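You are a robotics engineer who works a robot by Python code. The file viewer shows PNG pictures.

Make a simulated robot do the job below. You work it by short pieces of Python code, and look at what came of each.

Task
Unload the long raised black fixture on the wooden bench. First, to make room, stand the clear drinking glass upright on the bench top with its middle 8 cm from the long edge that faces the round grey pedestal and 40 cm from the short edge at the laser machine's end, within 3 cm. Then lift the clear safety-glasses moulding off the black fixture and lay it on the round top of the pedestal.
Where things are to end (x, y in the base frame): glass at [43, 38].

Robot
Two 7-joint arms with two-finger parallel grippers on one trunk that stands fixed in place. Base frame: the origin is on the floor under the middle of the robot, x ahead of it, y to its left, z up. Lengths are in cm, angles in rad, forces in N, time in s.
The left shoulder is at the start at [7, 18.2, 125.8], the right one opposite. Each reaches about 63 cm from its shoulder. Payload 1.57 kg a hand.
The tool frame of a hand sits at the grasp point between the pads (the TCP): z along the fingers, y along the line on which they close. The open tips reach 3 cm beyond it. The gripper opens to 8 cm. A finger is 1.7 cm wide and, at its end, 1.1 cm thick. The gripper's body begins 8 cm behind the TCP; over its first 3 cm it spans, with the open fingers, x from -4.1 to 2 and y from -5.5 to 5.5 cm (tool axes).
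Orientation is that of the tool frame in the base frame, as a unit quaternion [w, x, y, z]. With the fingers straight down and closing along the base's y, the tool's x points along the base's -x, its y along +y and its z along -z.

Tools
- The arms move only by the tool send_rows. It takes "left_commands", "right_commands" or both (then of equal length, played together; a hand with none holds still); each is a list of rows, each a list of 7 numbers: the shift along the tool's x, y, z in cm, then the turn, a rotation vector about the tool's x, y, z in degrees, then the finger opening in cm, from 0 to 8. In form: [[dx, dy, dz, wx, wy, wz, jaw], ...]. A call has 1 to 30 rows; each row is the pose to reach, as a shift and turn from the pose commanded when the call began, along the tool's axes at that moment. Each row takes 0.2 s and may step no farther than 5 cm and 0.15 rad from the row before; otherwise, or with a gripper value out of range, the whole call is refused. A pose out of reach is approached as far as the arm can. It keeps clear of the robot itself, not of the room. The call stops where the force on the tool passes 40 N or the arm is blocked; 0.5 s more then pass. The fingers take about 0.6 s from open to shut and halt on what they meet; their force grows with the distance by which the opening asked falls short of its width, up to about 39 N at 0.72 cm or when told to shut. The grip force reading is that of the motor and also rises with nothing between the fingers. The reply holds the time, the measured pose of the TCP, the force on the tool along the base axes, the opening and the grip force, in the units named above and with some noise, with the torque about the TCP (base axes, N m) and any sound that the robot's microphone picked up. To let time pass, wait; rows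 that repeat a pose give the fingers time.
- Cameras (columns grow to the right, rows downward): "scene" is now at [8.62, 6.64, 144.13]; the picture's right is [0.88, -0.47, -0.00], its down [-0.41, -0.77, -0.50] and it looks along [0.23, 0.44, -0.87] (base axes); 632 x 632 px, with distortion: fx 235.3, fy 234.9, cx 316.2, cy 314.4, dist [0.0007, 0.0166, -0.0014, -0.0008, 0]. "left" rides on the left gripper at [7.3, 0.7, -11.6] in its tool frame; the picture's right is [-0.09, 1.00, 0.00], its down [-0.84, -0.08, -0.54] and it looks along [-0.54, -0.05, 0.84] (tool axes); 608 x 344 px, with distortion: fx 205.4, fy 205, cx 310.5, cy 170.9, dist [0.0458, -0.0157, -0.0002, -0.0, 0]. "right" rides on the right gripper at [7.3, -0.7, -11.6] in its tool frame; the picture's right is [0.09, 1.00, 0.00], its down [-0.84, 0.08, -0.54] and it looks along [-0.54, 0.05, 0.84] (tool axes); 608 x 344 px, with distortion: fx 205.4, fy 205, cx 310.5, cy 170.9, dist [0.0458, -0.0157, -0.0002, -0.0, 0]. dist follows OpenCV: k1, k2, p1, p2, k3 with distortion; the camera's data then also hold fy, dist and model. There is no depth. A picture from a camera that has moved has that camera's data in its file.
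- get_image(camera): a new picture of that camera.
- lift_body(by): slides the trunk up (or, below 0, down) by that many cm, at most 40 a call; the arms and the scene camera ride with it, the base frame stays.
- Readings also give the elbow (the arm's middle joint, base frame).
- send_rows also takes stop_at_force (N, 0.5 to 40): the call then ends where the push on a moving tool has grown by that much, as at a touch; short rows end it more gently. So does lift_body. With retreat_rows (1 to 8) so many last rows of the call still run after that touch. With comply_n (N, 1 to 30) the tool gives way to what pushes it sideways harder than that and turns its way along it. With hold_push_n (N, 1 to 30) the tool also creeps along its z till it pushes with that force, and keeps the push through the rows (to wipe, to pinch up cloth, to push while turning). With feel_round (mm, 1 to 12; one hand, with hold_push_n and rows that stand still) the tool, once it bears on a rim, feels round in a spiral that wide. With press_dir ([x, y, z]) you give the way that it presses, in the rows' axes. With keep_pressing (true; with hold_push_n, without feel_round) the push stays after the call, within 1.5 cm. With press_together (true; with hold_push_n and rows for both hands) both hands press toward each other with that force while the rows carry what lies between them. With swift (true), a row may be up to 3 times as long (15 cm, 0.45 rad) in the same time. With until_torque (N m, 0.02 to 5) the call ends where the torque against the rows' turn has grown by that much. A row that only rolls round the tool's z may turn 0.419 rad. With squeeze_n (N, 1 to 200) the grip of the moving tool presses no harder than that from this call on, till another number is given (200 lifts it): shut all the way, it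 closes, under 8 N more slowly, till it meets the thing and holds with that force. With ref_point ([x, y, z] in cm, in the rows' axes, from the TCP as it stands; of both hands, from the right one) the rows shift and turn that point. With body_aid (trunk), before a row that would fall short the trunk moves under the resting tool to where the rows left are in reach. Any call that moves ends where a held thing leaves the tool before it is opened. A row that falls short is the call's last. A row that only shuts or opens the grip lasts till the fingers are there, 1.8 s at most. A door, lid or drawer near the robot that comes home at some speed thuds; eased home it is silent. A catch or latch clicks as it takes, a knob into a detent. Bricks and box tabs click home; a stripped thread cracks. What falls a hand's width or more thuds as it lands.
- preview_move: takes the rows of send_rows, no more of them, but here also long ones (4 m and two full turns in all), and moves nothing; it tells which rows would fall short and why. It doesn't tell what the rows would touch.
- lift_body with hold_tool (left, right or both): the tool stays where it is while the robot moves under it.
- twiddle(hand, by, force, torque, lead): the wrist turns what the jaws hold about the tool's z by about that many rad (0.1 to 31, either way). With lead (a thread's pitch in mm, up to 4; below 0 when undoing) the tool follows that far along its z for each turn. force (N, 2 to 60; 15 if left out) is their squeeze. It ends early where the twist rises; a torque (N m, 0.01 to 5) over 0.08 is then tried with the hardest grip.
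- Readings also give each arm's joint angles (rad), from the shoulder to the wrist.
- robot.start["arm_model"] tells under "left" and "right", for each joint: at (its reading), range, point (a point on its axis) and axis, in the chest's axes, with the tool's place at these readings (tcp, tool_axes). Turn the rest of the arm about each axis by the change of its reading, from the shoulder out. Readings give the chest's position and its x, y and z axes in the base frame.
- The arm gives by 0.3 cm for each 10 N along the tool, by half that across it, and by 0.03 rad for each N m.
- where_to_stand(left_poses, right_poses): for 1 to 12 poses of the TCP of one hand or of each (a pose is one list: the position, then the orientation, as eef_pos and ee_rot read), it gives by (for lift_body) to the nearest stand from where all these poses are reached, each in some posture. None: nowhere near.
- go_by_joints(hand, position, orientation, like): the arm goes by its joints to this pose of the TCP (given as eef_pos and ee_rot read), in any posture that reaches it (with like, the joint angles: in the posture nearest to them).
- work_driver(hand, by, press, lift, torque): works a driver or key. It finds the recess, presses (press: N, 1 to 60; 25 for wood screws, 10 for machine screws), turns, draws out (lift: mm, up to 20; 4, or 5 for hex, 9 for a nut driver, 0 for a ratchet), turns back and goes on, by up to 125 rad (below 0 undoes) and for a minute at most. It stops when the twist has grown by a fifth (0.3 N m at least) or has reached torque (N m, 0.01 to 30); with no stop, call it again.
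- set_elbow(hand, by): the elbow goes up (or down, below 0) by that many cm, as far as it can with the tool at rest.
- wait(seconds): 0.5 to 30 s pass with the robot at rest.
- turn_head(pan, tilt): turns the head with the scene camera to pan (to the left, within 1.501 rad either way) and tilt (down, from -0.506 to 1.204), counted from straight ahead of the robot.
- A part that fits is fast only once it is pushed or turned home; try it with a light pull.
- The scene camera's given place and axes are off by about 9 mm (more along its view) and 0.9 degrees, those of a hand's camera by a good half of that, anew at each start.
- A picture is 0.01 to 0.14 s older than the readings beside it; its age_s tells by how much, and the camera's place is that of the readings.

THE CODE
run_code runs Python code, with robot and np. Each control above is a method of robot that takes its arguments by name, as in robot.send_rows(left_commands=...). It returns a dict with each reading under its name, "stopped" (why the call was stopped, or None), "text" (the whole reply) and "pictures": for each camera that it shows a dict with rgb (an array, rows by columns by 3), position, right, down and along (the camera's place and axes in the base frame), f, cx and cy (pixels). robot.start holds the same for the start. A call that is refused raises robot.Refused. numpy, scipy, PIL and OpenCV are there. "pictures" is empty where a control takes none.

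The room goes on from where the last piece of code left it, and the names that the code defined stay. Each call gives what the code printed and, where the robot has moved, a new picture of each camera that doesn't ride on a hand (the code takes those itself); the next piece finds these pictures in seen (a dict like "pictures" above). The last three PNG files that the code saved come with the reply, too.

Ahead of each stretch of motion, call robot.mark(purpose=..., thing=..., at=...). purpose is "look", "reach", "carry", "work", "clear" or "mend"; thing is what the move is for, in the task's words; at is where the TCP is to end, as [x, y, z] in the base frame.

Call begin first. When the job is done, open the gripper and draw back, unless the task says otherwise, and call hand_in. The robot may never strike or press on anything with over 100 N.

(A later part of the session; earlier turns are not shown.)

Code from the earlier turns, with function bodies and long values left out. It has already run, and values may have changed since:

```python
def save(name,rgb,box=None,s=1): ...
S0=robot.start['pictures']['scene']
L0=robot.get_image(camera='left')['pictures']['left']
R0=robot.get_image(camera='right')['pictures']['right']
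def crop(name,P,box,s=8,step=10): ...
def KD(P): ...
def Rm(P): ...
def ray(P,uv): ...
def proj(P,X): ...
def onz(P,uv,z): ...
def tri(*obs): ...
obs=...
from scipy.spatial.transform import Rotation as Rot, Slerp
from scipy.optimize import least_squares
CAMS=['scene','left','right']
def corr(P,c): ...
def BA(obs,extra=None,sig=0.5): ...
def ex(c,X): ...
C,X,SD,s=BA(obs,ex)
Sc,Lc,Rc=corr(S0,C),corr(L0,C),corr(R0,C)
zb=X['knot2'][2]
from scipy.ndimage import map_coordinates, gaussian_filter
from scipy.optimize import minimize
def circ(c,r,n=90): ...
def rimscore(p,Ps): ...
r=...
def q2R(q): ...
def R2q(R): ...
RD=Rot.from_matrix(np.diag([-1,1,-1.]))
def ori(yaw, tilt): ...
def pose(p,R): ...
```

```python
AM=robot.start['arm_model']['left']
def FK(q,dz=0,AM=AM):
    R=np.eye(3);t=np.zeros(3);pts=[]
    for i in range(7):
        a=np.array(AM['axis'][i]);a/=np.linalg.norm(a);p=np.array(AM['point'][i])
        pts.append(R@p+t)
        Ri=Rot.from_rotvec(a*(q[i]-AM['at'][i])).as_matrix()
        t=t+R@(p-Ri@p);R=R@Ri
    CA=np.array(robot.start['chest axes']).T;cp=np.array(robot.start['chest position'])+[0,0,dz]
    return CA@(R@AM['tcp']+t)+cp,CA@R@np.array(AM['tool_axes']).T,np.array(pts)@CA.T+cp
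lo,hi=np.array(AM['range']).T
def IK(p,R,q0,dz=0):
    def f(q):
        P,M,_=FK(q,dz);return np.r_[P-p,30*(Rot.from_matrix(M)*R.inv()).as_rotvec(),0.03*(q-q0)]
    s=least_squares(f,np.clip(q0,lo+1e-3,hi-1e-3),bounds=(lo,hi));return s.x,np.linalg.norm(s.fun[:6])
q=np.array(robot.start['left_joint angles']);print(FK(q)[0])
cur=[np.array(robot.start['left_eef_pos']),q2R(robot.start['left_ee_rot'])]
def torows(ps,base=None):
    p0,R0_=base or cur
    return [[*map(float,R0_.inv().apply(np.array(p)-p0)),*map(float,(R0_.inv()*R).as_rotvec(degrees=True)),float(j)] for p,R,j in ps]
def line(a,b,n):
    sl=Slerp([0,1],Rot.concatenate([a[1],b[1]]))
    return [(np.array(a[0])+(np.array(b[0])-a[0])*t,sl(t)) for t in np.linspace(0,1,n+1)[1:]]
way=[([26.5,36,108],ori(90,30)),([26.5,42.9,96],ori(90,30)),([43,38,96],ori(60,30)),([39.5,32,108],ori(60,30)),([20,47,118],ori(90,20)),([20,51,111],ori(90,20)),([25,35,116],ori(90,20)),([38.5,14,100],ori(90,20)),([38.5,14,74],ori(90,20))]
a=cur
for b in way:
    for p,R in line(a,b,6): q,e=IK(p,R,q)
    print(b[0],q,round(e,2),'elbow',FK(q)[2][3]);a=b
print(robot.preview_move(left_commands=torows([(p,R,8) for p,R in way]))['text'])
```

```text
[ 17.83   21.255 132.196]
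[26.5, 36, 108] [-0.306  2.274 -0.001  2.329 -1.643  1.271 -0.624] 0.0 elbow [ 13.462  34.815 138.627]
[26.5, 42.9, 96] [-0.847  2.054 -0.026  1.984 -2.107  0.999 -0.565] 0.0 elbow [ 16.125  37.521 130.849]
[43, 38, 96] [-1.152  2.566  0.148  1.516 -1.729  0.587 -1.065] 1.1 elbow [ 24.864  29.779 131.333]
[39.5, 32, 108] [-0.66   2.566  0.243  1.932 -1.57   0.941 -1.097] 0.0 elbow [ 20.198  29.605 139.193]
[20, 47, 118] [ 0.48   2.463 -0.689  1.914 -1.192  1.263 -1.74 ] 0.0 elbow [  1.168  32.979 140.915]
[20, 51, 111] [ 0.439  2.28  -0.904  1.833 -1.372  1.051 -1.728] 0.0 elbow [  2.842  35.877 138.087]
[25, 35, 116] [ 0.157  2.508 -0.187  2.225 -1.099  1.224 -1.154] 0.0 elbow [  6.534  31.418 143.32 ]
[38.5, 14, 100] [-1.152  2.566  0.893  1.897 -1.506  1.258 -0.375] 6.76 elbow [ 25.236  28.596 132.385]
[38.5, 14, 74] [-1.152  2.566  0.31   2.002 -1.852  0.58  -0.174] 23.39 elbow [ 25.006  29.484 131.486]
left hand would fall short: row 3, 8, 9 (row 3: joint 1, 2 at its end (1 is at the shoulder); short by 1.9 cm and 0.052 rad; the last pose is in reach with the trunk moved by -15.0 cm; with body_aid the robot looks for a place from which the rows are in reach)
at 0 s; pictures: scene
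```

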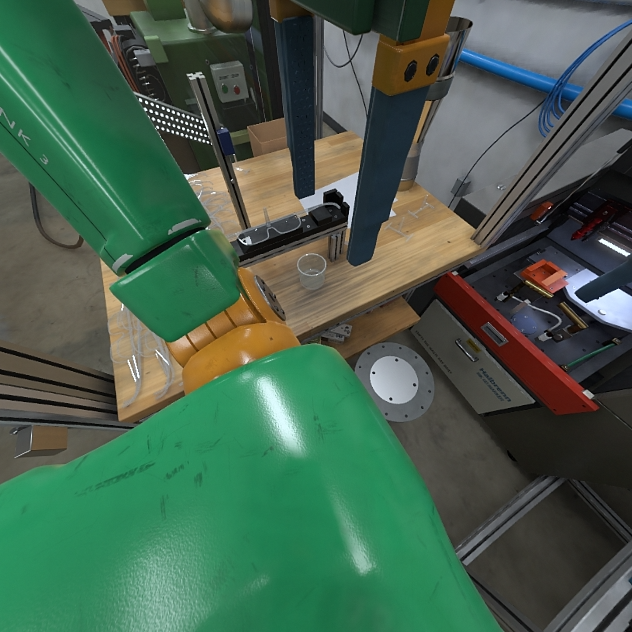

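```python
rng=np.random.default_rng(0)
def sols(p,R,dz=0,n=25):
    out=[]
    for i in range(n):
        q0=rng.uniform(lo,hi)*0.6+0.2*(lo+hi);q,e=IK(np.array(p),R,q0,dz)
        if e<0.1: out.append(q)
    return out
for p,R,dz in [([26.5,36,108],ori(90,30),0),([26.5,42.9,96.8],ori(90,30),0),([43,38,96.8],ori(70,30),0),([20,51,111],ori(90,0),0),([38.5,14,74],ori(90,0),-20)]:
    print(p)
    ss=sols(p,R,dz,16);ss.sort(key=lambda q:FK(q,dz)[2][3][2])
    for q in ss: print('  ',q.round(2),FK(q,dz)[2][3].round(1),np.minimum(q-lo,hi-q).min().round(2))
```

```text
[26.5, 36, 108]
   [ 0.67 -0.26  0.58  2.33  1.93  2.01 -3.  ] [ 21.9  13.7 110.3] 0.0
   [ 0.79 -0.4   0.71  2.33 -1.3  -1.83  0.07] [ 22.9  11.  112.5] 0.0
   [ 0.79 -0.4   0.71  2.33 -1.3  -1.83  0.07] [ 22.9  11.  112.5] 0.0
   [ 1.34  1.45 -1.31  2.33  1.21 -2.01  2.36] [ 11.9  39.6 125.3] 0.0
   [ 1.34  1.45 -1.31  2.33  1.21 -2.01  2.36] [ 11.9  39.6 125.3] 0.0
   [ 1.46  1.45 -1.44  2.33  1.22 -1.99  2.37] [ 11.9  39.6 125.6] 0.02
   [-0.31  2.25  0.01  2.33 -1.65  1.3  -0.63] [ 13.3  35.2 138.2] 0.18
   [ 2.39 -0.4   2.43  2.33 -2.19 -0.28  0.35] [ 22.4  11.  139.8] 0.0
   [ 2.39 -0.4   2.43  2.33 -2.19 -0.28  0.35] [ 22.4  11.  139.8] 0.0
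   [ 2.44 -0.35  2.49  2.33  0.72  0.22 -2.58] [ 22.   12.1 140.7] 0.06
   [ 2.48 -0.29  2.54  2.33  0.39  0.18 -2.26] [ 21.6  13.2 141.5] 0.03
   [-0.33  2.57 -0.14  2.33  1.6  -0.96  2.52] [ 15.1  30.3 142.3] 0.0
   [-0.33  2.57 -0.14  2.33 -1.54  0.96 -0.62] [ 15.1  30.3 142.3] 0.0
   [-0.33  2.57 -0.14  2.33 -1.54  0.96 -0.62] [ 15.1  30.3 142.3] 0.0
[26.5, 42.9, 96.8]
   [ 0.13  0.17  0.58  2.   -0.38 -1.87  0.81] [ 11.6  23.  104.9] 0.13
   [ 0.24  0.02  0.71  2.   -0.54 -1.78  0.62] [ 13.9  20.  105.1] 0.22
   [ 0.32 -0.06  0.79  2.   -0.63 -1.72  0.52] [ 15.3  18.4 105.5] 0.29
   [ 0.03  0.33  0.48  2.   -0.2  -1.93  1.  ] [  9.7  26.1 105.5] 0.08
   [ 0.38 -0.12  0.86  2.   -0.69 -1.66  0.44] [ 16.6  17.1 106.1] 0.28
   [ 0.61 -0.27  1.1   2.   -0.85 -1.46  0.24] [ 20.2  14.2 108.7] 0.13
   [-0.12  0.67  0.28  2.    0.18 -1.93  1.43] [  7.1  32.3 109. ] 0.07
   [ 0.82 -0.35  1.32  2.01 -0.95 -1.28  0.09] [ 22.9  12.7 111.7] 0.05
   [ 1.04 -0.38  1.55  2.01 -1.03 -1.09 -0.04] [ 25.3  12.2 115.2] 0.02
   [ 0.29  1.5  -0.76  2.   -2.3   1.47 -0.93] [  9.5  39.8 123.3] 0.51
   [ 0.45  1.51 -0.93  2.    0.85 -1.46  2.22] [  9.7  39.8 123.5] 0.51
   [ 0.46  1.51 -0.95  2.   -2.29  1.46 -0.92] [  9.7  39.8 123.5] 0.51
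   [ 0.87  1.52 -1.37  2.    0.86 -1.44  2.24] [  9.9  39.8 124. ] 0.51
   [ 1.25  1.52 -1.77  2.    0.87 -1.42  2.26] [ 10.1  39.8 124.4] 0.51
   [ 1.95  0.1   2.51  2.   -0.29 -0.17 -1.59] [ 27.8  21.7 132.2] 0.06
   [1.95 0.11 2.51 2.   2.86 0.17 1.54] [ 27.8  21.8 132.2] 0.0
[43, 38, 96.8]
   [ 0.61  0.11  0.33  1.36 -0.5  -1.6   0.76] [ 21.2  21.2 109.3] 0.41
   [ 0.62  0.08  0.37  1.36 -0.54 -1.58  0.73] [ 21.4  20.6 109.4] 0.43
   [ 0.66 -0.    0.48  1.36 -0.64 -1.53  0.66] [ 22.   19.2 109.8] 0.4
   [ 0.57  0.38 -0.02  1.36 -0.13 -1.69  1.04] [ 19.9  26.2 109.9] 0.32
   [ 0.69 -0.05  0.56  1.36  2.43  1.49 -2.53] [ 22.4  18.3 110.1] 0.35
   [ 0.6   0.55 -0.28  1.36  0.12 -1.69  1.24] [ 19.5  29.1 111.4] 0.32
   [ 0.6   0.56 -0.29  1.36  0.13 -1.69  1.25] [ 19.5  29.3 111.5] 0.32
   [ 0.76  0.78 -0.72  1.35  0.47 -1.6   1.51] [ 19.6  32.5 115. ] 0.4
   [ 0.77  0.79 -0.74  1.35  0.49 -1.6   1.52] [ 19.6  32.6 115.1] 0.41
   [ 0.92  0.88 -1.04  1.35  0.66 -1.52  1.64] [ 20.1  33.7 117.4] 0.49
   [ 1.08  0.92 -1.3   1.35  0.79 -1.44  1.73] [ 20.6  34.2 119.3] 0.56
   [ 1.14  0.93 -1.4   1.35  0.83 -1.42  1.76] [ 20.7  34.3 120. ] 0.59
   [ 1.24  0.93 -1.57  1.35  0.9  -1.37  1.8 ] [ 21.1  34.4 121.1] 0.64
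   [ 1.58  0.87 -2.13  1.36 -2.    1.16 -1.21] [ 22.6  33.7 124.9] 0.44
   [ 1.8  -0.06  2.57  1.36  0.32  0.29 -2.24] [ 28.8  18.1 129. ] 0.0
[20, 51, 111]
   [ 1.41  0.63  1.18  1.33 -1.3  -2.01 -0.3 ] [ 23.4  32.7 124. ] 0.0
   [ 1.41  0.63  1.18  1.33 -1.3  -2.01 -0.3 ] [ 23.4  32.7 124. ] 0.0
   [-0.95  1.34  1.45  1.33  1.3  -2.01  1.05] [  5.   39.9 124. ] 0.0
   [-0.95  1.34  1.45  1.33  1.3  -2.01  1.05] [  5.   39.9 124. ] 0.0
   [ 1.41  1.82 -1.18  1.33  1.55 -1.81  1.08] [  3.8  39.8 127.3] 0.2
   [ 1.28  1.84 -1.1   1.33  1.6  -1.77  1.08] [  3.6  39.7 127.9] 0.24
   [ 1.26  1.84 -1.09  1.33 -1.53  1.77 -2.06] [  3.6  39.7 128. ] 0.24
   [1.73 0.55 1.38 1.33 1.46 1.71 2.82] [ 24.3  31.4 129. ] 0.19
   [ 1.08  1.87 -1.    1.33  1.69 -1.7   1.08] [  3.5  39.6 129.1] 0.31
   [1.82 0.53 1.44 1.33 1.36 1.62 2.83] [ 24.1  31.2 130.5] 0.17
   [ 0.86  1.92 -0.91  1.33  1.79 -1.61  1.06] [  3.5  39.3 130.7] 0.4
   [ 1.84  0.53  1.45  1.33 -1.8  -1.6  -0.31] [ 24.   31.2 130.8] 0.4
   [ 1.92  0.53  1.5   1.33 -1.89 -1.54 -0.29] [ 23.7  31.1 132. ] 0.47
   [ 0.65  1.99 -0.85  1.33 -1.21  1.5  -2.11] [  3.8  38.8 132.6] 0.51
   [ 0.3   2.14 -0.84  1.33  2.23 -1.3   0.91] [  5.4  37.5 136.1] 0.43
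[38.5, 14, 74]
   [ 0.51 -0.25  0.1   1.52 -0.3  -2.01  1.48] [19.3 12.9 88.4] 0.0
   [ 0.55  0.12 -0.33  1.52  0.3  -2.01  1.93] [20.3 20.1 88.4] 0.0
   [ 0.55  0.12 -0.33  1.52  0.3  -2.01  1.93] [20.3 20.1 88.4] 0.0
   [ 0.55  0.12 -0.33  1.52  0.3  -2.01  1.93] [20.3 20.1 88.4] 0.0
   [ 0.55  0.12 -0.33  1.52  0.3  -2.01  1.93] [20.3 20.1 88.4] 0.0
   [ 0.51 -0.28  0.13  1.52  2.81  2.   -1.69] [19.3 12.5 88.6] 0.01
   [ 0.54 -0.4   0.28  1.52 -0.52 -1.94  1.32] [19.4 10.2 89.5] 0.0
   [ 0.54 -0.4   0.28  1.52 -0.52 -1.94  1.32] [19.4 10.2 89.5] 0.0
   [ 0.8   0.46 -0.88  1.52  0.87 -1.76  2.32] [22.6 26.3 92.6] 0.25
   [ 1.04  0.58 -1.26  1.52  1.13 -1.55  2.45] [24.2 28.3 96.5] 0.46
   [ 1.1   0.59 -1.37  1.52 -1.95  1.49 -0.66] [24.6 28.5 97.5] 0.52
   [ 1.18  0.6  -1.48  1.52 -1.89  1.42 -0.64] [25.  28.7 98.7] 0.58
   [ 1.36  0.59 -1.75  1.52 -1.74  1.27 -0.6 ] [ 25.9  28.5 101.4] 0.74
   [ 1.48  0.57 -1.93  1.52 -1.64  1.16 -0.59] [ 26.5  28.1 103.2] 0.64
   [ 1.84  0.3  -2.57  1.52 -1.12  0.72 -0.69] [ 28.   23.5 109.6] 0.0
at 0 s; pictures: none, as the robot has not moved
```

```python
G=np.array([26.5,42.9,96.8])
qs=np.array(robot.start['left_joint angles'])
for yaw,tilt,d in [(90,25,11),(80,25,11),(75,25,11)]:
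    Rg=ori(yaw,tilt);pre=G-Rg.apply([0,0,d])
    q1,e=IK(pre,Rg,np.array([1.3,1.4,-1.5,2.2,-2.0,1.7,-0.9]));print(yaw,tilt,pre,q1,e,FK(q1)[2][3])
    if yaw==80:
        for t in np.linspace(0,1,9):
            P,M,pts=FK(qs+(q1-qs)*t);print('   ',P.round(1),M[:,2].round(2),pts[3].round(1),pts[5].round(1))
crop('a.png',L0,(215,130,275,200),12,5)
crop('l.png',L0,(345,125,405,195),12,5)
crop('r.png',L0,(120,235,500,344),3,20)
```

```text
90 25 [ 26.5    38.251 106.769] [ 1.399  1.574 -1.401  2.237 -1.924  1.832 -0.955] 1.4696387449639317e-05 [  9.224  40.008 125.845]
80 25 [ 25.693  38.322 106.769] [ 1.386  1.686 -1.4    2.341 -1.954  1.746 -1.119] 2.8157300813301777e-05 [  6.818  40.109 126.269]
    [ 17.8  21.3 132.2] [ 0. -0. -1.] [  4.   31.8 142.7] [ 17.8  21.3 153.2]
    [ 19.3  26.4 129.9] [ 0.04  0.03 -1.  ] [  2.6  33.6 140.8] [ 18.3  25.8 150.9]
    [ 19.9  31.  126.9] [ 0.05  0.06 -1.  ] [  1.7  35.3 138.5] [ 18.9  29.7 147.8]
    [ 20.1  34.7 123.2] [ 0.03  0.1  -0.99] [  1.4  36.7 136. ] [ 19.6  32.6 144.1]
    [ 20.4  37.3 119.2] [-0.    0.14 -0.99] [  1.6  38.  133.6] [ 20.5  34.3 139.9]
    [ 21.   38.8 115.2] [-0.03  0.2  -0.98] [  2.3  38.9 131.2] [ 21.6  34.6 135.8]
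    [ 22.1  39.4 111.7] [-0.03  0.27 -0.96] [  3.5  39.6 129.2] [ 22.7  33.8 131.9]
    [ 23.7  39.2 108.9] [ 0.    0.34 -0.94] [  5.   40.  127.5] [ 23.6  32.  128.6]
    [ 25.7  38.3 106.8] [ 0.07  0.42 -0.91] [  6.8  40.1 126.3] [ 24.1  29.6 125.8]
75 25 [ 25.297  38.41  106.769] [ 1.38   1.748 -1.401  2.384 -1.968  1.693 -1.212] 3.8464453560190676e-05 [  5.486  40.046 126.527]
at 0 s; pictures: a.png, l.png, r.png
```

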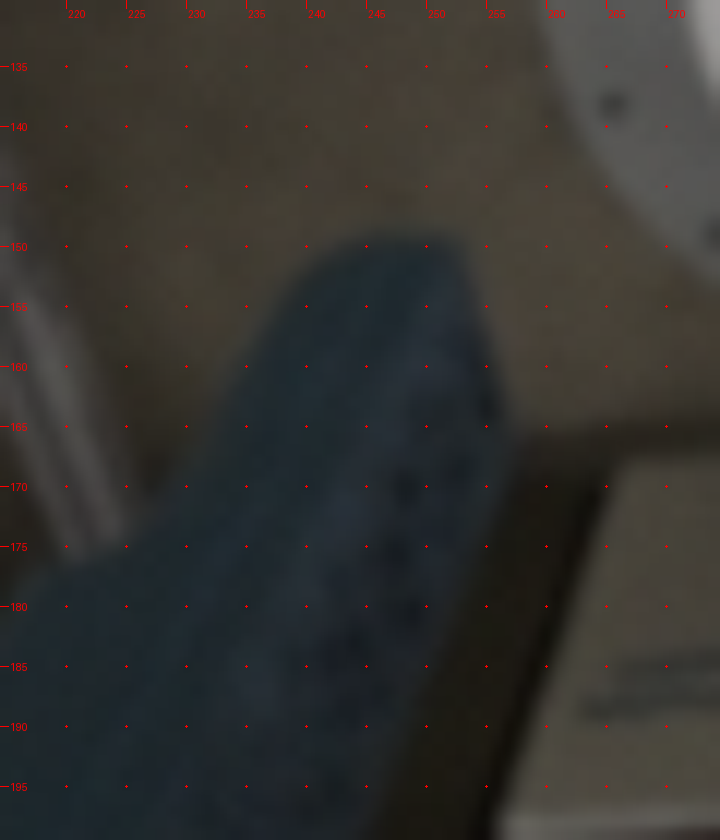

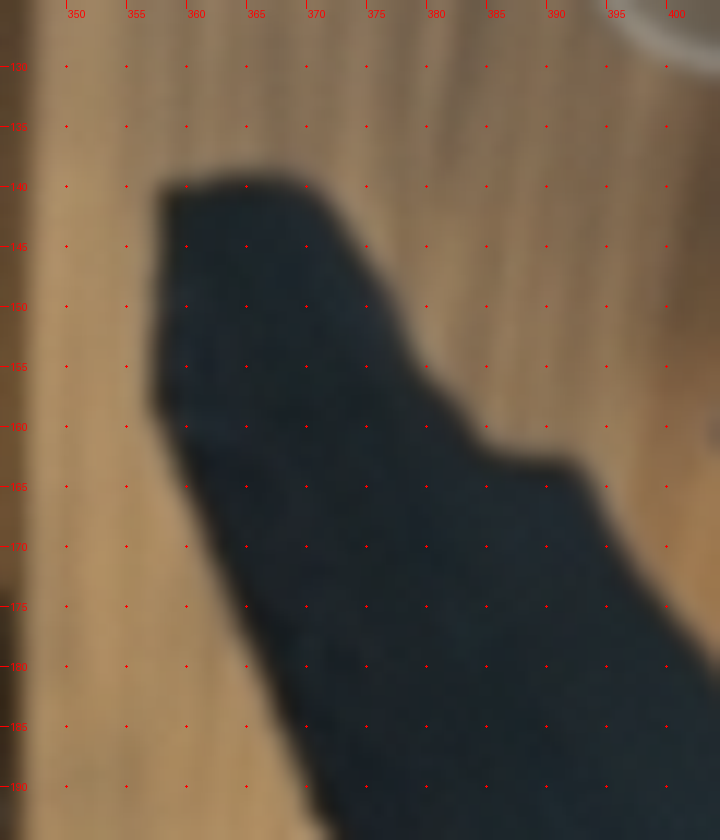

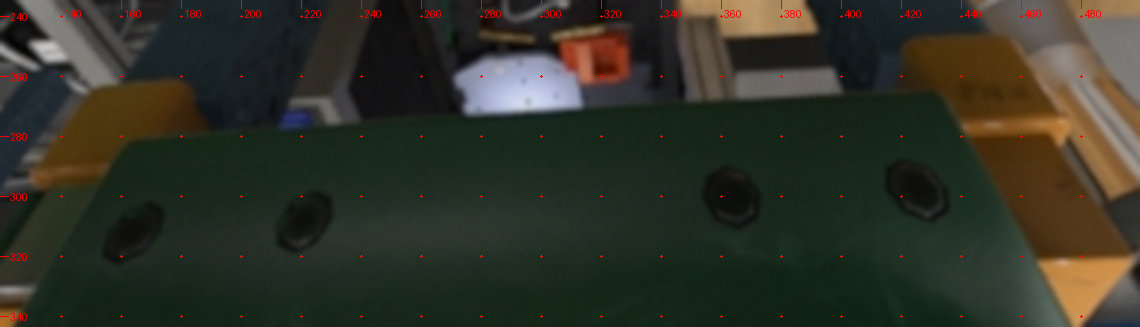

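```python
Rg=ori(90,25);pre=G-Rg.apply([0,0,11])
robot.mark(purpose='reach',thing='clear drinking glass',at=[float(v) for v in G])
r=robot.go_by_joints(hand='left',position=[float(v) for v in pre],orientation=R2q(Rg),like=[1.4,1.574,-1.45,2.237,-1.924,1.8,-0.955])
print(r['text'])
cur=[pre.copy(),Rg]
def shot(cam):
    r=robot.get_image(camera=cam);P=r['pictures'][cam];P['cam']=cam;P['r']={k:v for k,v in r.items() if k!='pictures'};return P
L1=shot('left');S1=shot('scene');print(L1['r'].keys())
save('l.png',L1['rgb'],s=2.5)
```

```text
clock: 3.5
left_eef_pos: [26.49, 38.25, 106.68]
left_ee_rot: [-0.152, 0.691, -0.69, -0.153]
left_force: [-0.6, -1.1, 0.2]
left_moment: [0.05, 0.01, 0.02]
left_finger_gap: 7.99
left_gripper_force: 0.1
left_joint angles: [1.143, 1.576, -1.136, 2.251, -1.916, 1.84, -0.942]
left_elbow: [8.97, 40.1, 125.76]
right_eef_pos: [32.86, 2.35, 129.88]
right_ee_rot: [-0.002, 0.001, 1.0, 0.0]
right_force: [0.0, 0.0, 0.0]
right_moment: [0.01, -0.03, 0.02]
right_finger_gap: 7.98
right_gripper_force: 0.1
right_joint angles: [2.436, -0.211, -1.834, 0.653, -0.688, 1.976, -2.203]
right_elbow: [21.0, -11.61, 141.08]
trunk travel left (down, up): [-89.6, 4.4]
chest position: [0.25, 0.32, 125.78]
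chest axes: [[1.0, 0.0, -0.0019], [0.0, 1.0, -0.0021], [0.0019, 0.0021, 1.0]]
head pan, tilt: [1.082, 1.051]
dict_keys(['stopped', 'text', 'taken'])
at 3 s; pictures: scene, l.png
```

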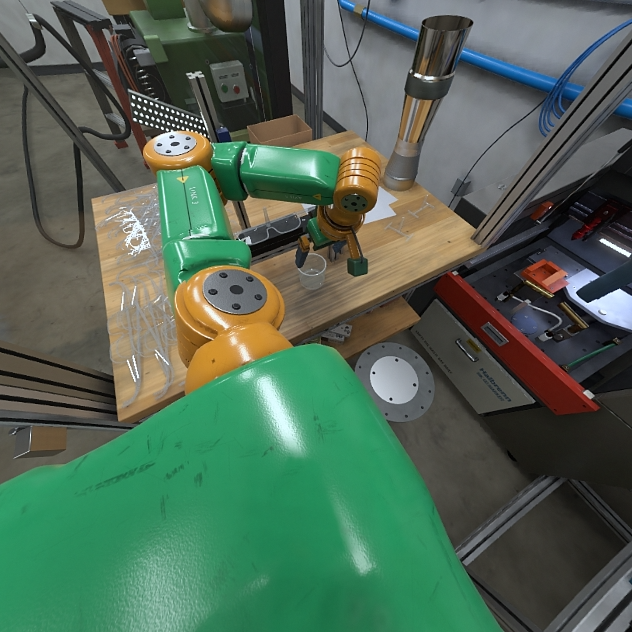

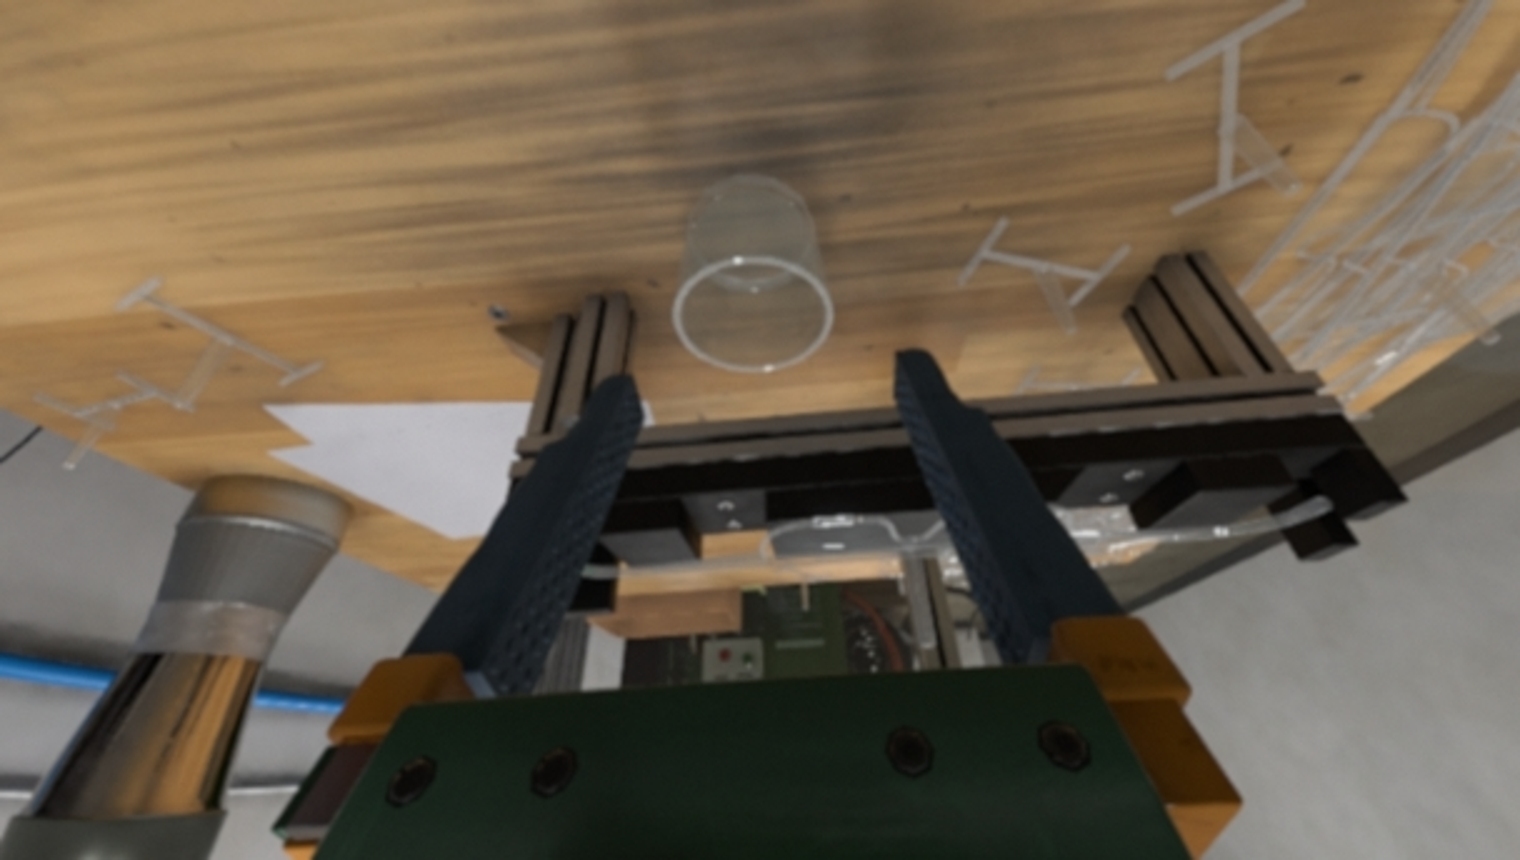

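```python
r1=r
crop('a.png',L1,(180,55,350,240),6)
crop('l.png',L1,(330,130,570,280),5)
crop('r.png',L1,(0,90,200,230),5)
```

```text
at 3 s; pictures: a.png, l.png, r.png
```

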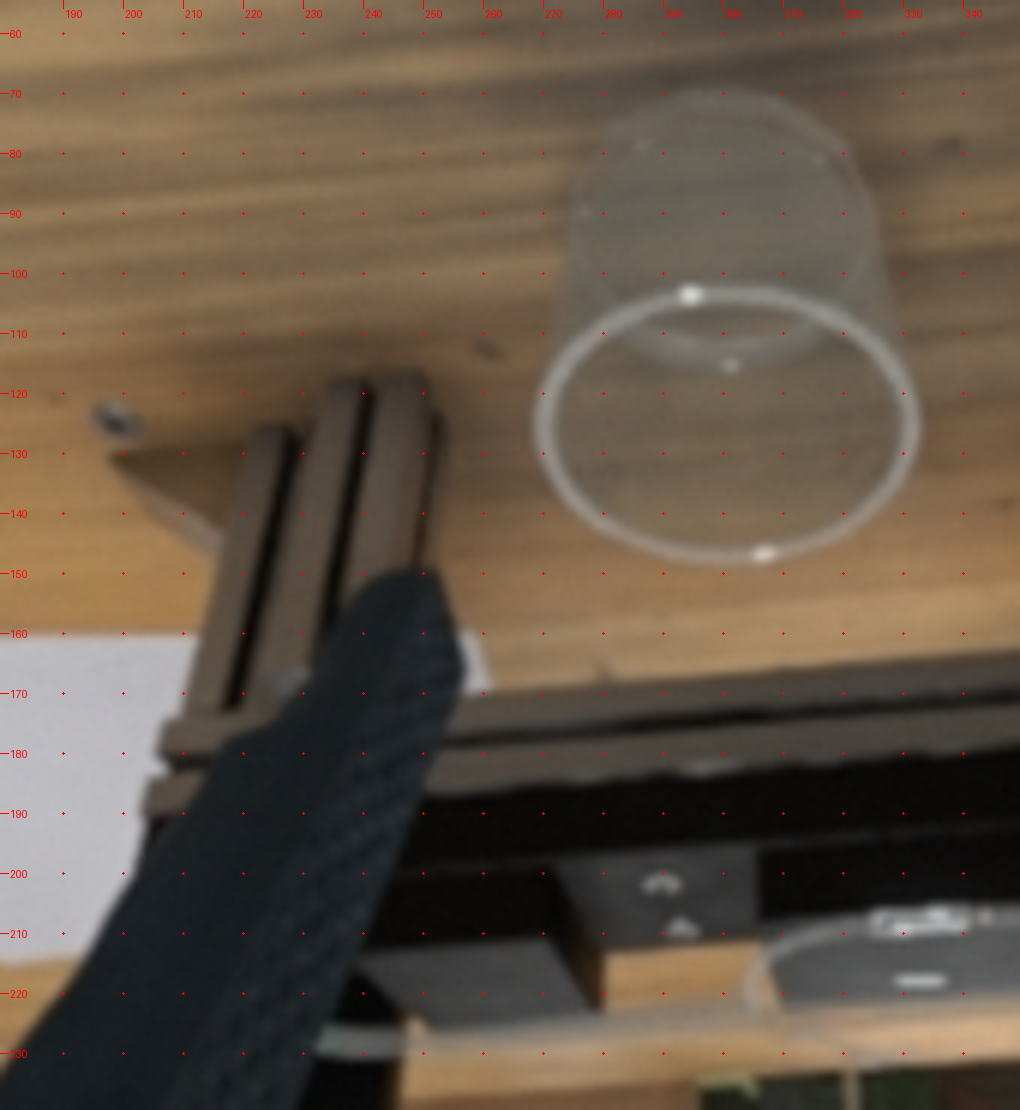

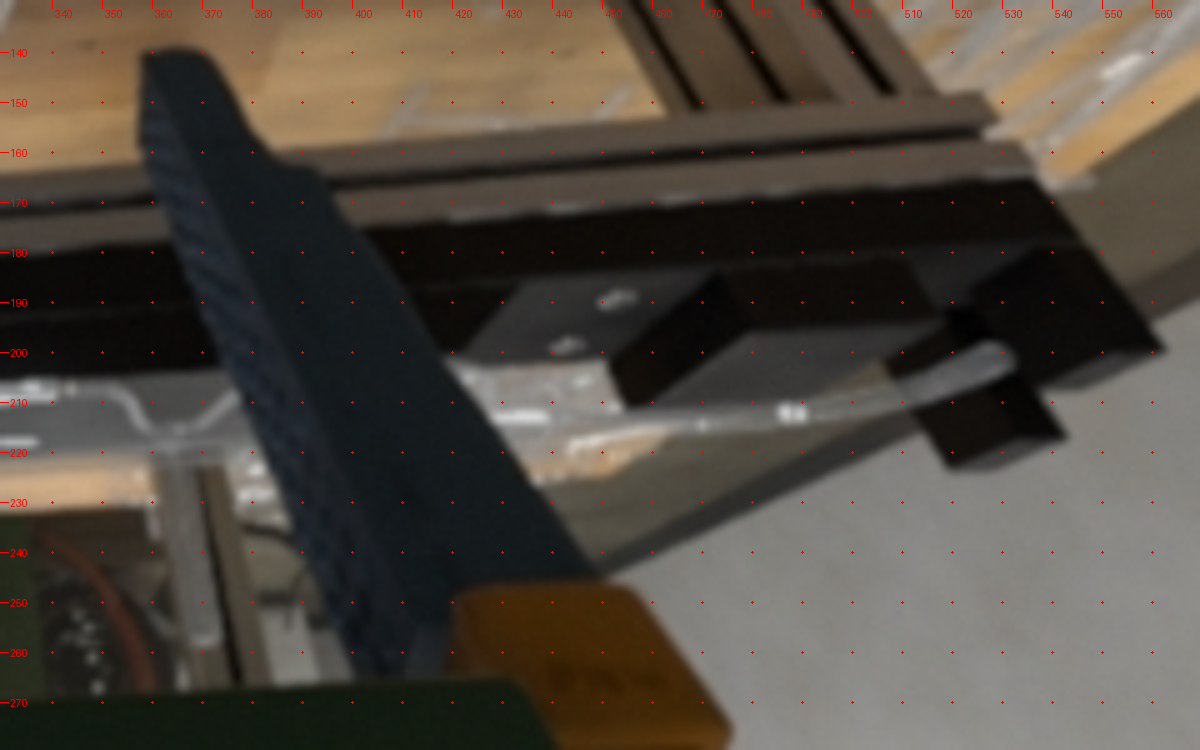

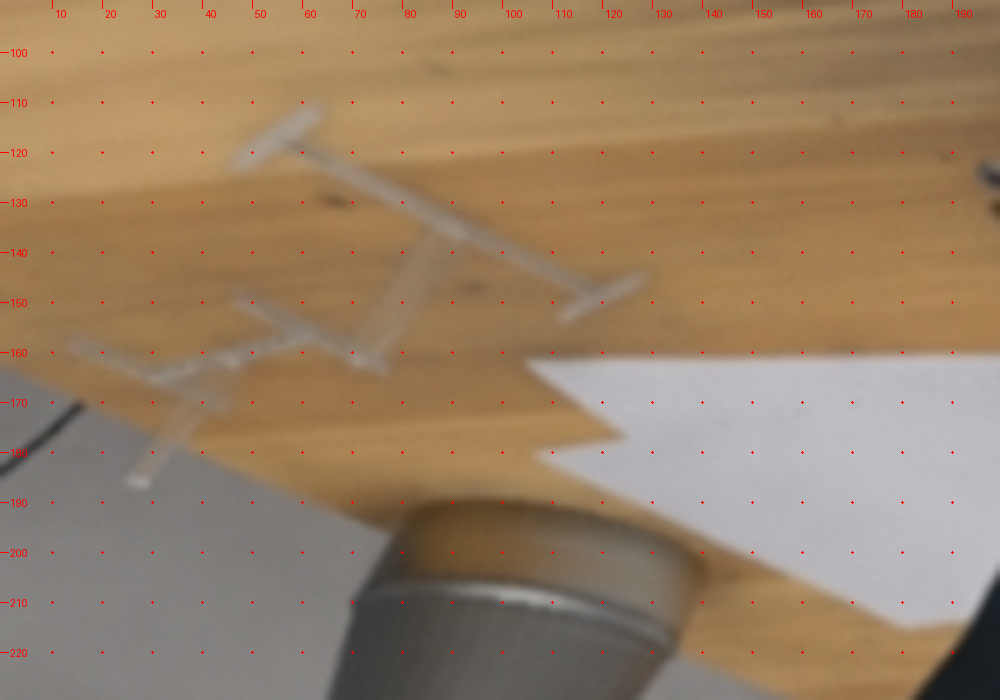

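```python
obs['bscrew'].append((L1,(198.7,124.8)))
obs['screw1'].append((L1,(289.7,202.3)));obs['screw2'].append((L1,(293,209.5)))
obs['stip'].append((L1,(370.5,257.5)));obs['sroot'].append((L1,(365.5,219.5)))
obs['knot2'].append((L1,(347.2,138.2)))
obs['screw5']=[(L0,(486.3,13.5)),(L1,(453,189.3))]
obs['screw6']=[(L0,(504,11.5)),(L1,(443,198.6))]
obs['knot3']=[(S0,(407,231)),(L1,(66.7,129.7))]
obs['paper1']=[(S0,(395.8,215)),(R0,(469.3,198.3)),(L1,(104.3,161.5))]
obs['paper2']=[(S0,(398,199.5)),(R0,(479.3,212.3)),(L1,(105.8,180.5))]
T1=(np.array(r1['left_eef_pos']),q2R(r1['left_ee_rot']))
def tool2base(T,x): return T[0]+T[1].apply(x)
def base2tool(T,x): return T[1].inv().apply(np.array(x)-T[0])
tips=[((252.3,149.5),(357.8,140.0)),((257.2,166.5),(357.2,158))]
for i,(a,b) in enumerate(tips):
    for uv,y in((a,-4),(b,4)):
        o,d=ray(L1,uv);o=base2tool(T1,o);d=T1[1].inv().apply(d);print(uv,o+d*(3-o[2])/d[2])
def ex(c,X):
    r=[(X['floorscrew'][2]-2)/1.5]+[(X[k][2]-X['knot2'][2])/.15 for k in('knot','knot3','postc','paper1','paper2')]+[(X['screw1'][2]-X['screw%d'%i][2])/.05 for i in range(2,7)]
    P=corr(L1,c)
    for (a,b),xx in zip(tips,(.75,-.75)):
        pp=[]
        for uv in(a,b):
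            o,d=ray(P,uv);o=base2tool(T1,o);d=T1[1].inv().apply(d);pp.append(o+d*(2.95-o[2])/d[2])
        r+=[(pp[0][1]+pp[1][1])/2/.06,(pp[1][1]-pp[0][1]-8)/.15,(pp[0][0]-xx)/.2,(pp[1][0]-xx)/.2]
    return r
C,X,SD,s=BA(obs,ex,0.6)
print(C,s.cost)
for k in X: print(k,X[k].round(2),SD[k].round(2),[ (proj(corr(P,C),X[k])[0]-uv).round(1).tolist() for P,uv in obs[k]])
Sc,Lc,Rc,L1c=[corr(P,C) for P in(S0,L0,R0,L1)]
def fitrim(Ps,x0):
    r=minimize(rimscore,x0,args=(Ps,),method='Nelder-Mead',options=dict(initial_simplex=np.array(x0)+np.r_[np.zeros((1,4)),np.eye(4)*.15]));return r.x,r.fun
t=tri((Sc,(311.2,264)),(Lc,(410.6,114)),(Rc,(538.8,61.6)),(L1c,(300.8,127.5)));print(t)
print(fitrim([Sc,Lc,Rc,L1c,L1c],[*t[0],3.5]))
```

```text
(252.3, 149.5) [ 0.223 -4.56   3.   ]
(357.8, 140.0) [0.27  3.777 3.   ]
(257.2, 166.5) [-1.376 -4.547  3.   ]
(357.2, 158) [-1.334  3.779  3.   ]
[[ 0.287  0.113  1.439 -0.002 -0.005  0.003]
 [ 0.27  -0.439 -0.149  0.002  0.005  0.005]
 [-0.172  0.283  0.939 -0.002 -0.001  0.004]] 16.077185475928857
h1 [34.78  8.19 67.59] [0.29 0.22 0.95] [[-0.0, -0.1], [-0.1, -0.1], [0.0, 0.1]]
h2 [34.83 17.31 67.56] [0.27 0.22 0.91] [[-0.0, -0.2], [-0.2, -0.2], [-0.0, 0.1]]
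h3 [43.99 17.24 67.44] [0.4  0.24 0.99] [[-0.1, 0.0], [-0.1, 0.0], [0.0, 0.1]]
h4 [43.97  8.12 67.43] [0.43 0.23 1.04] [[-0.1, -0.0], [-0.1, -0.1], [0.0, 0.1]]
knot [71.73 37.36 89.61] [0.45 0.32 0.36] [[0.0, 0.1], [0.1, 0.0]]
postc [78.8  35.3  89.62] [0.48 0.33 0.35] [[-0.0, -0.2], [0.1, -0.4], [-0.2, 0.1]]
redL [95.3  38.45 59.87] [2.62 1.18 2.71] [[0.0, 0.2], [0.1, 0.1]]
floorscrew [28.77  1.96  1.18] [0.42 0.41 1.46] [[-0.2, 0.4], [0.3, -0.3]]
screw1 [ 29.44  49.94 103.35] [0.08 0.16 0.14] [[0.0, -0.1], [0.2, 0.1], [-0.2, 0.4], [0.5, -0.4]]
screw3 [ 37.04  49.84 103.35] [0.12 0.19 0.14] [[0.1, 0.1], [0.3, 0.3], [-0.2, -0.3]]
screw4 [ 37.07  52.42 103.36] [0.12 0.2  0.14] [[0.1, 0.2], [0.3, -0.1], [-0.2, -0.0]]
screw2 [ 29.45  52.48 103.35] [0.09 0.18 0.14] [[0.4, 0.1], [0.1, 0.1], [0.2, -0.0]]
ttip [ 38.23  50.01 105.21] [0.15 0.28 0.25] [[0.3, 0.2], [0.0, -0.3], [0.1, 0.2]]
bscrew [43.44 48.26 89.98] [0.24 0.33 0.37] [[0.1, -0.0], [-0.1, -0.1], [-0.1, 0.0]]
knot2 [20.13 54.81 89.6 ] [0.11 0.34 0.33] [[0.0, 0.0], [0.2, -0.2], [-0.3, -0.2]]
stip [ 20.4   52.63 109.85] [0.09 0.14 0.14] [[-0.2, -0.4], [-0.0, 0.4], [0.3, -0.3]]
sroot [ 20.24  52.32 105.51] [0.09 0.17 0.16] [[-0.2, 0.3], [-0.2, -0.3], [-0.3, 0.3]]
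screw5 [  9.89  49.9  103.33] [0.11 0.13 0.14] [[0.1, 0.3], [0.2, 0.2]]
screw6 [  9.88  52.5  103.34] [0.12 0.14 0.14] [[0.0, 0.2], [0.1, 0.1]]
knot3 [63.42 47.31 89.58] [0.44 0.35 0.35] [[-0.2, 0.2], [-0.1, 0.1]]
paper1 [65.23 55.44 89.6 ] [0.41 0.41 0.34] [[0.0, -0.3], [0.1, -0.1], [-0.1, -0.2]]
paper2 [70.85 61.68 89.6 ] [0.46 0.48 0.34] [[-0.2, -0.0], [0.2, 0.1], [-0.1, -0.2]]
(array([27.13, 44.33, 96.33]), [[-0.2, -0.0], [-0.1, 0.3], [-0.6, 0.6], [1.1, -0.0]])
(array([27.191, 44.255, 96.51 ,  3.592]), np.float64(-667.9141266061163))
at 3 s; pictures: none, as the robot has not moved
```

```python
def ex0(c,X):
    return [(X[k][2]-X['knot2'][2])/.15 for k in('knot','knot3','postc','paper1','paper2')]+[(X['screw1'][2]-X['screw%d'%i][2])/.05 for i in range(2,7)]
def ex1(c,X):
    r=ex(c,X);return ex0(c,X)+[r[-8],r[-4]]
for e_ in (ex0,ex1,ex):
    C_,X_,SD_,s_=BA(obs,e_,0.4)
    Ps=[corr(P,C_) for P in(S0,L0,R0,L1)]
    zb=X_['knot2'][2]
    print(C_,s_.cost,'bench',zb,SD_['knot2'],'ped',X_['h1'],'stip',X_['stip'])
    print(' edges',[onz(Ps[0],uv,zb)[:2].round(1) for uv in [(340,314.5),(480,247.5),(426,190),(475,228)]])
    t=tri((Ps[0],(311.2,264)),(Ps[1],(410.6,114)),(Ps[2],(538.8,61.6)),(Ps[3],(300.8,127.5)))
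    print(' rim',fitrim(Ps+[Ps[3]],[*t[0],3.5]),np.array(ex(C_,X_)[-8:]))
```

```text
[[ 0.362  0.057  1.073 -0.002 -0.006  0.004]
 [ 0.324 -0.187 -0.395  0.003  0.003  0.005]
 [-0.258  0.522  0.62  -0.002 -0.002  0.003]] 16.983769756904447 bench 89.9527924360531 [0.106 0.29  0.384] ped [34.823  8.051 67.643] stip [ 20.418  52.564 110.157]
 edges [array([28.4, 30.8]), array([78.2, 30.7]), array([83.2, 60.9]), array([83.4, 37.7])]
 rim (array([27.205, 44.186, 96.786,  3.595]), np.float64(-667.8209889565061)) [ 0.362  2.798 -0.943 -0.948  0.416  2.711 -1.494 -1.546]
[[ 0.378  0.039  1.034 -0.002 -0.006  0.004]
 [ 0.307 -0.153 -0.427  0.003  0.003  0.006]
 [-0.267  0.549  0.59  -0.002 -0.002  0.003]] 17.009554272748552 bench 89.99106636886773 [0.086 0.291 0.344] ped [34.833  8.045 67.693] stip [ 20.433  52.556 110.202]
 edges [array([28.5, 30.7]), array([78.2, 30.7]), array([83.2, 60.9]), array([83.4, 37.7])]
 rim (array([27.218, 44.171, 96.837,  3.595]), np.float64(-667.8030633101406)) [ 0.038  2.971 -1.099 -1.107  0.091  2.883 -1.674 -1.731]
[[ 0.369  0.155  1.389 -0.002 -0.007  0.005]
 [ 0.298 -0.412 -0.165  0.003  0.004  0.006]
 [-0.276  0.338  0.98  -0.001 -0.     0.004]] 22.460414391255625 bench 89.62408257132941 [0.082 0.267 0.263] ped [34.731  8.165 67.528] stip [ 20.413  52.629 109.862]
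 edges [array([28.4, 30.9]), array([78.1, 30.8]), array([83.1, 61. ]), array([83.3, 37.7])]
 rim (array([27.185, 44.23 , 96.522,  3.592]), np.float64(-667.9221161944603)) [ 0.746  1.618  0.096  0.055  0.791  1.536 -0.287 -0.38 ]
at 3 s; pictures: none, as the robot has not moved
```

```python
def ease(n):
    t=np.linspace(0,1,n+1)[1:];return 0.5*t+0.5*(3*t**2-2*t**3)
def seg(b,n,jaw,a=None):
    a=a or cur;sl=Slerp([0,1],Rot.concatenate([a[1],b[1]]))
    return [(np.array(a[0])+(np.array(b[0])-a[0])*t,sl(min(t,1)),jaw) for t in ease(n)]
def show(r):
    print({k:r[k] for k in('stopped','clock','left_eef_pos','left_ee_rot','left_force','left_moment','left_finger_gap','left_gripper_force','left_joint angles','left_elbow','chest position')})
    ex_=[l for l in r['text'].split('\n') if not l.startswith(('left_','right_','chest','head','trunk','clock'))]
    if ex_: print(ex_)
def run(ps,**kw):
    global cur
    r=robot.send_rows(left_commands=torows(ps),**kw);show(r)
    if r['stopped']: cur=[np.array(r['left_eef_pos']),q2R(r['left_ee_rot'])]
    else: cur=[np.array(ps[-1][0],float),ps[-1][1]]
    return r
def Tof(r): return (np.array(r['left_eef_pos']),q2R(r['left_ee_rot']))
G=np.array([27.2,44.2,95.2])
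robot.mark(purpose='reach',thing='clear drinking glass',at=G.tolist())
r2=run(seg((G-Rg.apply([0,0,5.8]),Rg),5,8))
L2=shot('left');T2=Tof(r2)
save('l.png',L2['rgb'],s=2.5)
crop('a.png',L2,(150,50,400,250),5)
```

```text
{'stopped': None, 'clock': 4.9, 'left_eef_pos': [27.13, 41.62, 100.39], 'left_ee_rot': [-0.151, 0.691, -0.69, -0.153], 'left_force': [-0.4, 0.2, -0.1], 'left_moment': [0.0, 0.02, -0.02], 'left_finger_gap': 7.99, 'left_gripper_force': 0.1, 'left_joint angles': [0.976, 1.585, -1.279, 2.077, -2.091, 1.529, -0.998], 'left_elbow': [9.0, 40.23, 125.33], 'chest position': [0.25, 0.35, 125.78]}
["left joints allow a turn about the tool's z of: [1.92, -4.014]"]
at 5 s; pictures: scene, l.png, a.png
```

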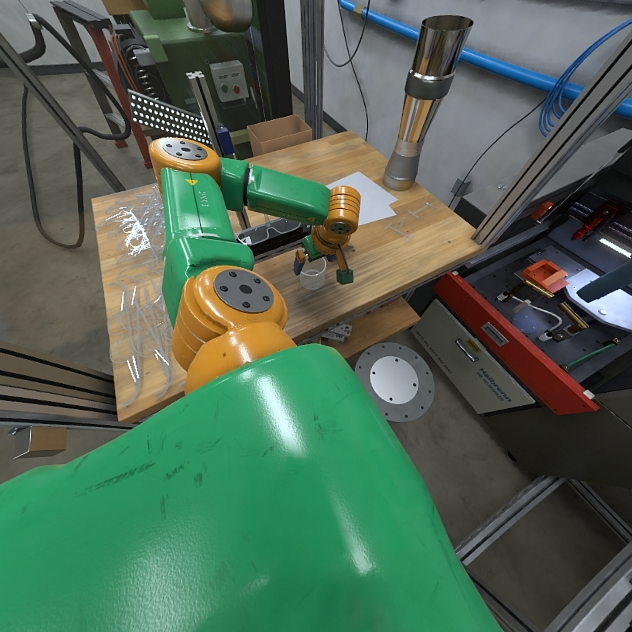

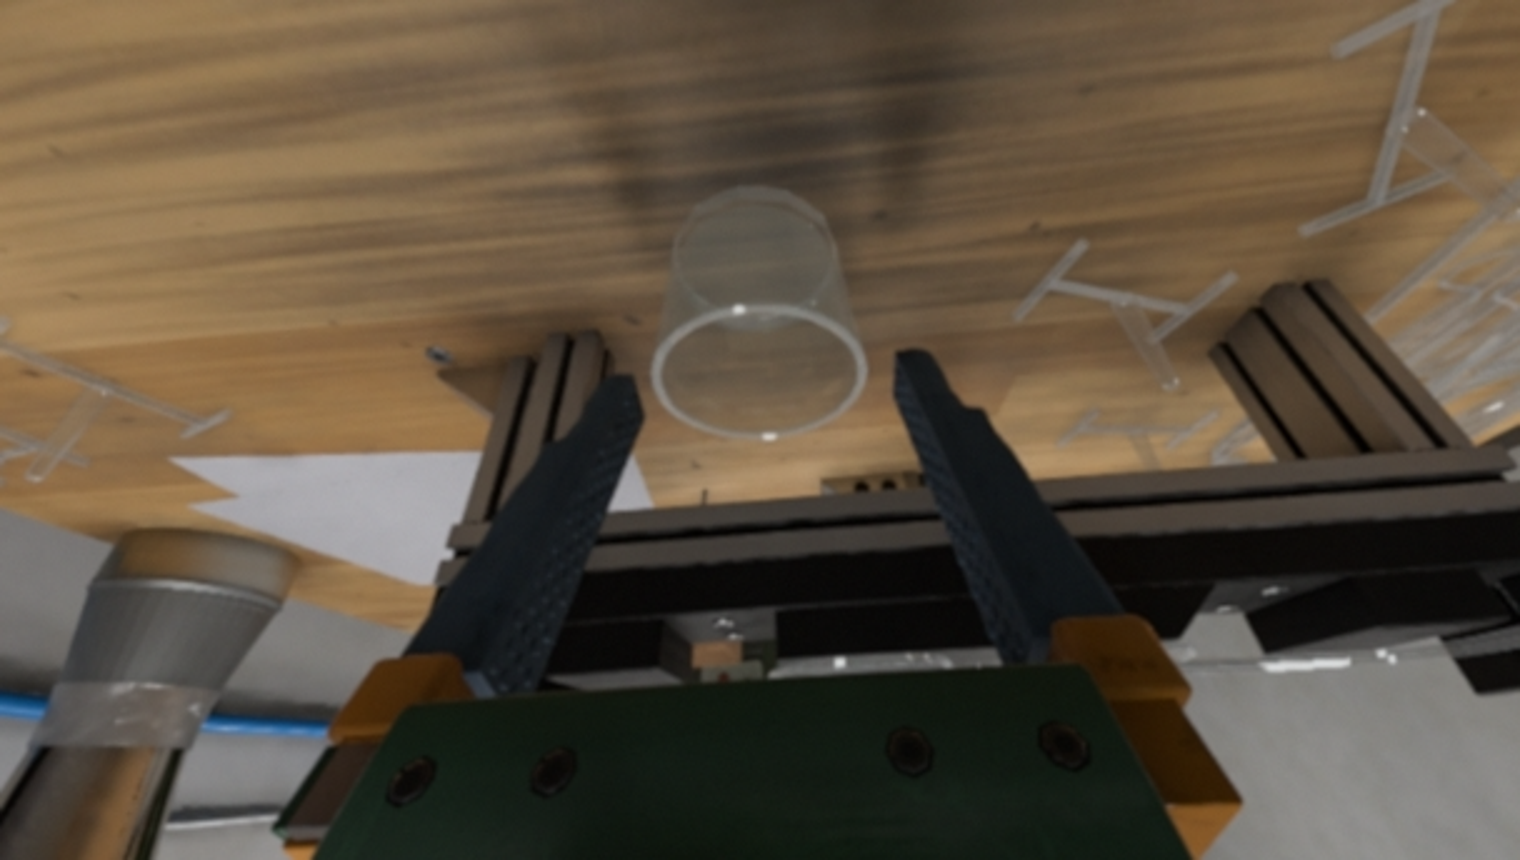

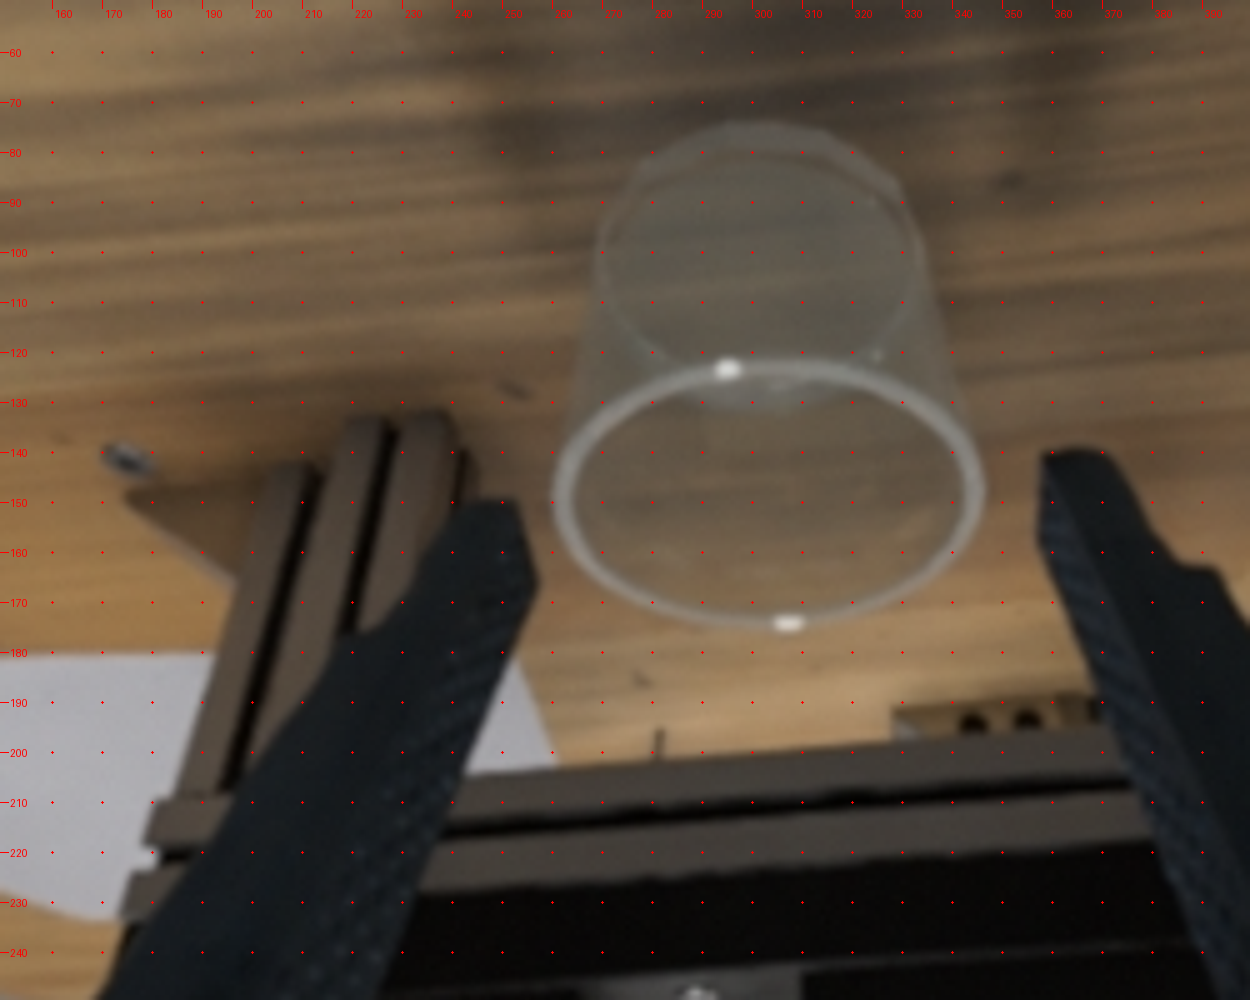

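```python
obs['bscrew'].append((L2,(174.8,141.6)))
obs['k4']=[(R0,(505.2,90.7)),(L1,(260.7,112.7)),(L2,(252.3,127.3))]
obs['k5']=[(R0,(518.7,30.7)),(L1,(337.5,78.8)),(L2,(351.5,85.5))]
def ex2(c,X): return ex(c,X)[1:]+[(X[k][2]-X['knot2'][2])/.1 for k in('k4','k5')]
def ex3(c,X): return ex1(c,X)+[(X[k][2]-X['knot2'][2])/.1 for k in('k4','k5')]
for e_ in (ex3,ex2):
    C,X,SD,s=BA(obs,e_,0.4)
    Sc,Lc,Rc,L1c,L2c=[corr(P,C) for P in(S0,L0,R0,L1,L2)]
    rim,_=fitrim([Sc,Lc,Rc,L1c,L2c,L2c],[27.2,44.2,96.7,3.6])
    print(C[1],'bench',X['knot2'][2],'rim',rim,'tool',base2tool(T2,rim[:3]),'stip',X['stip'],X['sroot'])
    # left/right outer rim in this picture only
    a=onz(L2c,(260.2,150),rim[2]);b=onz(L2c,(346.6,147),rim[2]);print(base2tool(T2,a),base2tool(T2,b))
    print(np.array(ex(C,X)[-8:]))
```

```text
[ 0.384 -0.088 -0.48   0.004 -0.001  0.007] bench 90.21281016252401 rim [27.288 44.074 96.928  3.588] tool [-0.773 -0.172  4.172] stip [ 20.495  52.439 110.29 ] [ 20.338  52.12  105.972]
[ 0.078 -3.869  3.768] [-0.528  3.517  4.068]
[ 0.207  3.268 -1.318 -1.422  0.174  3.175 -1.937 -2.077]
[ 0.359 -0.381 -0.158  0.004  0.001  0.009] bench 89.66398456005567 rim [27.256 44.198 96.487  3.592] tool [-0.701 -0.141  4.624] stip [ 20.47   52.57  109.867] [ 20.305  52.25  105.546]
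[ 0.151 -3.856  4.22 ] [-0.47   3.537  4.527]
[ 1.028  1.626  0.106 -0.053  0.987  1.535 -0.273 -0.478]
at 5 s; pictures: none, as the robot has not moved
```

```python
G=np.array([27.35,44.22,95.3])
robot.mark(purpose='reach',thing='clear drinking glass',at=G.tolist())
ps=[(G-Rg.apply([0,0,d]),Rg,8) for d in (5.0,4,2.8,1.6,0.6,0)]
r3=run(ps,stop_at_force=5)
L3=shot('left');T3=Tof(r3)
if not r3['stopped']:
    r4=run([(G,Rg,0)],squeeze_n=16)
    L4=shot('left');T4=Tof(r4);save('r.png',L4['rgb'],s=2)
save('l.png',L3['rgb'],s=2)
```

```text
{'stopped': None, 'clock': 7.6, 'left_eef_pos': [27.31, 44.14, 95.25], 'left_ee_rot': [-0.151, 0.691, -0.69, -0.153], 'left_force': [0.2, 0.7, 0.8], 'left_moment': [-0.04, -0.01, -0.01], 'left_finger_gap': 7.99, 'left_gripper_force': 0.1, 'left_joint angles': [0.862, 1.52, -1.367, 1.869, -2.182, 1.302, -1.026], 'left_elbow': [9.63, 39.85, 124.09], 'chest position': [0.26, 0.35, 125.78]}
["left joints allow a turn about the tool's z of: [1.92, -4.014]"]
{'stopped': None, 'clock': 8.4, 'left_eef_pos': [27.29, 44.11, 95.22], 'left_ee_rot': [0.153, -0.69, 0.691, 0.153], 'left_force': [-0.1, 0.8, 0.8], 'left_moment': [-0.01, -0.01, -0.03], 'left_finger_gap': 7.42, 'left_gripper_force': 15.1, 'left_joint angles': [0.86, 1.52, -1.368, 1.876, -2.192, 1.304, -1.016], 'left_elbow': [9.63, 39.85, 124.09], 'chest position': [0.3, 0.32, 125.82]}
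["left joints allow a turn about the tool's z of: [1.92, -4.014]"]
at 8 s; pictures: scene, r.png, l.png
```

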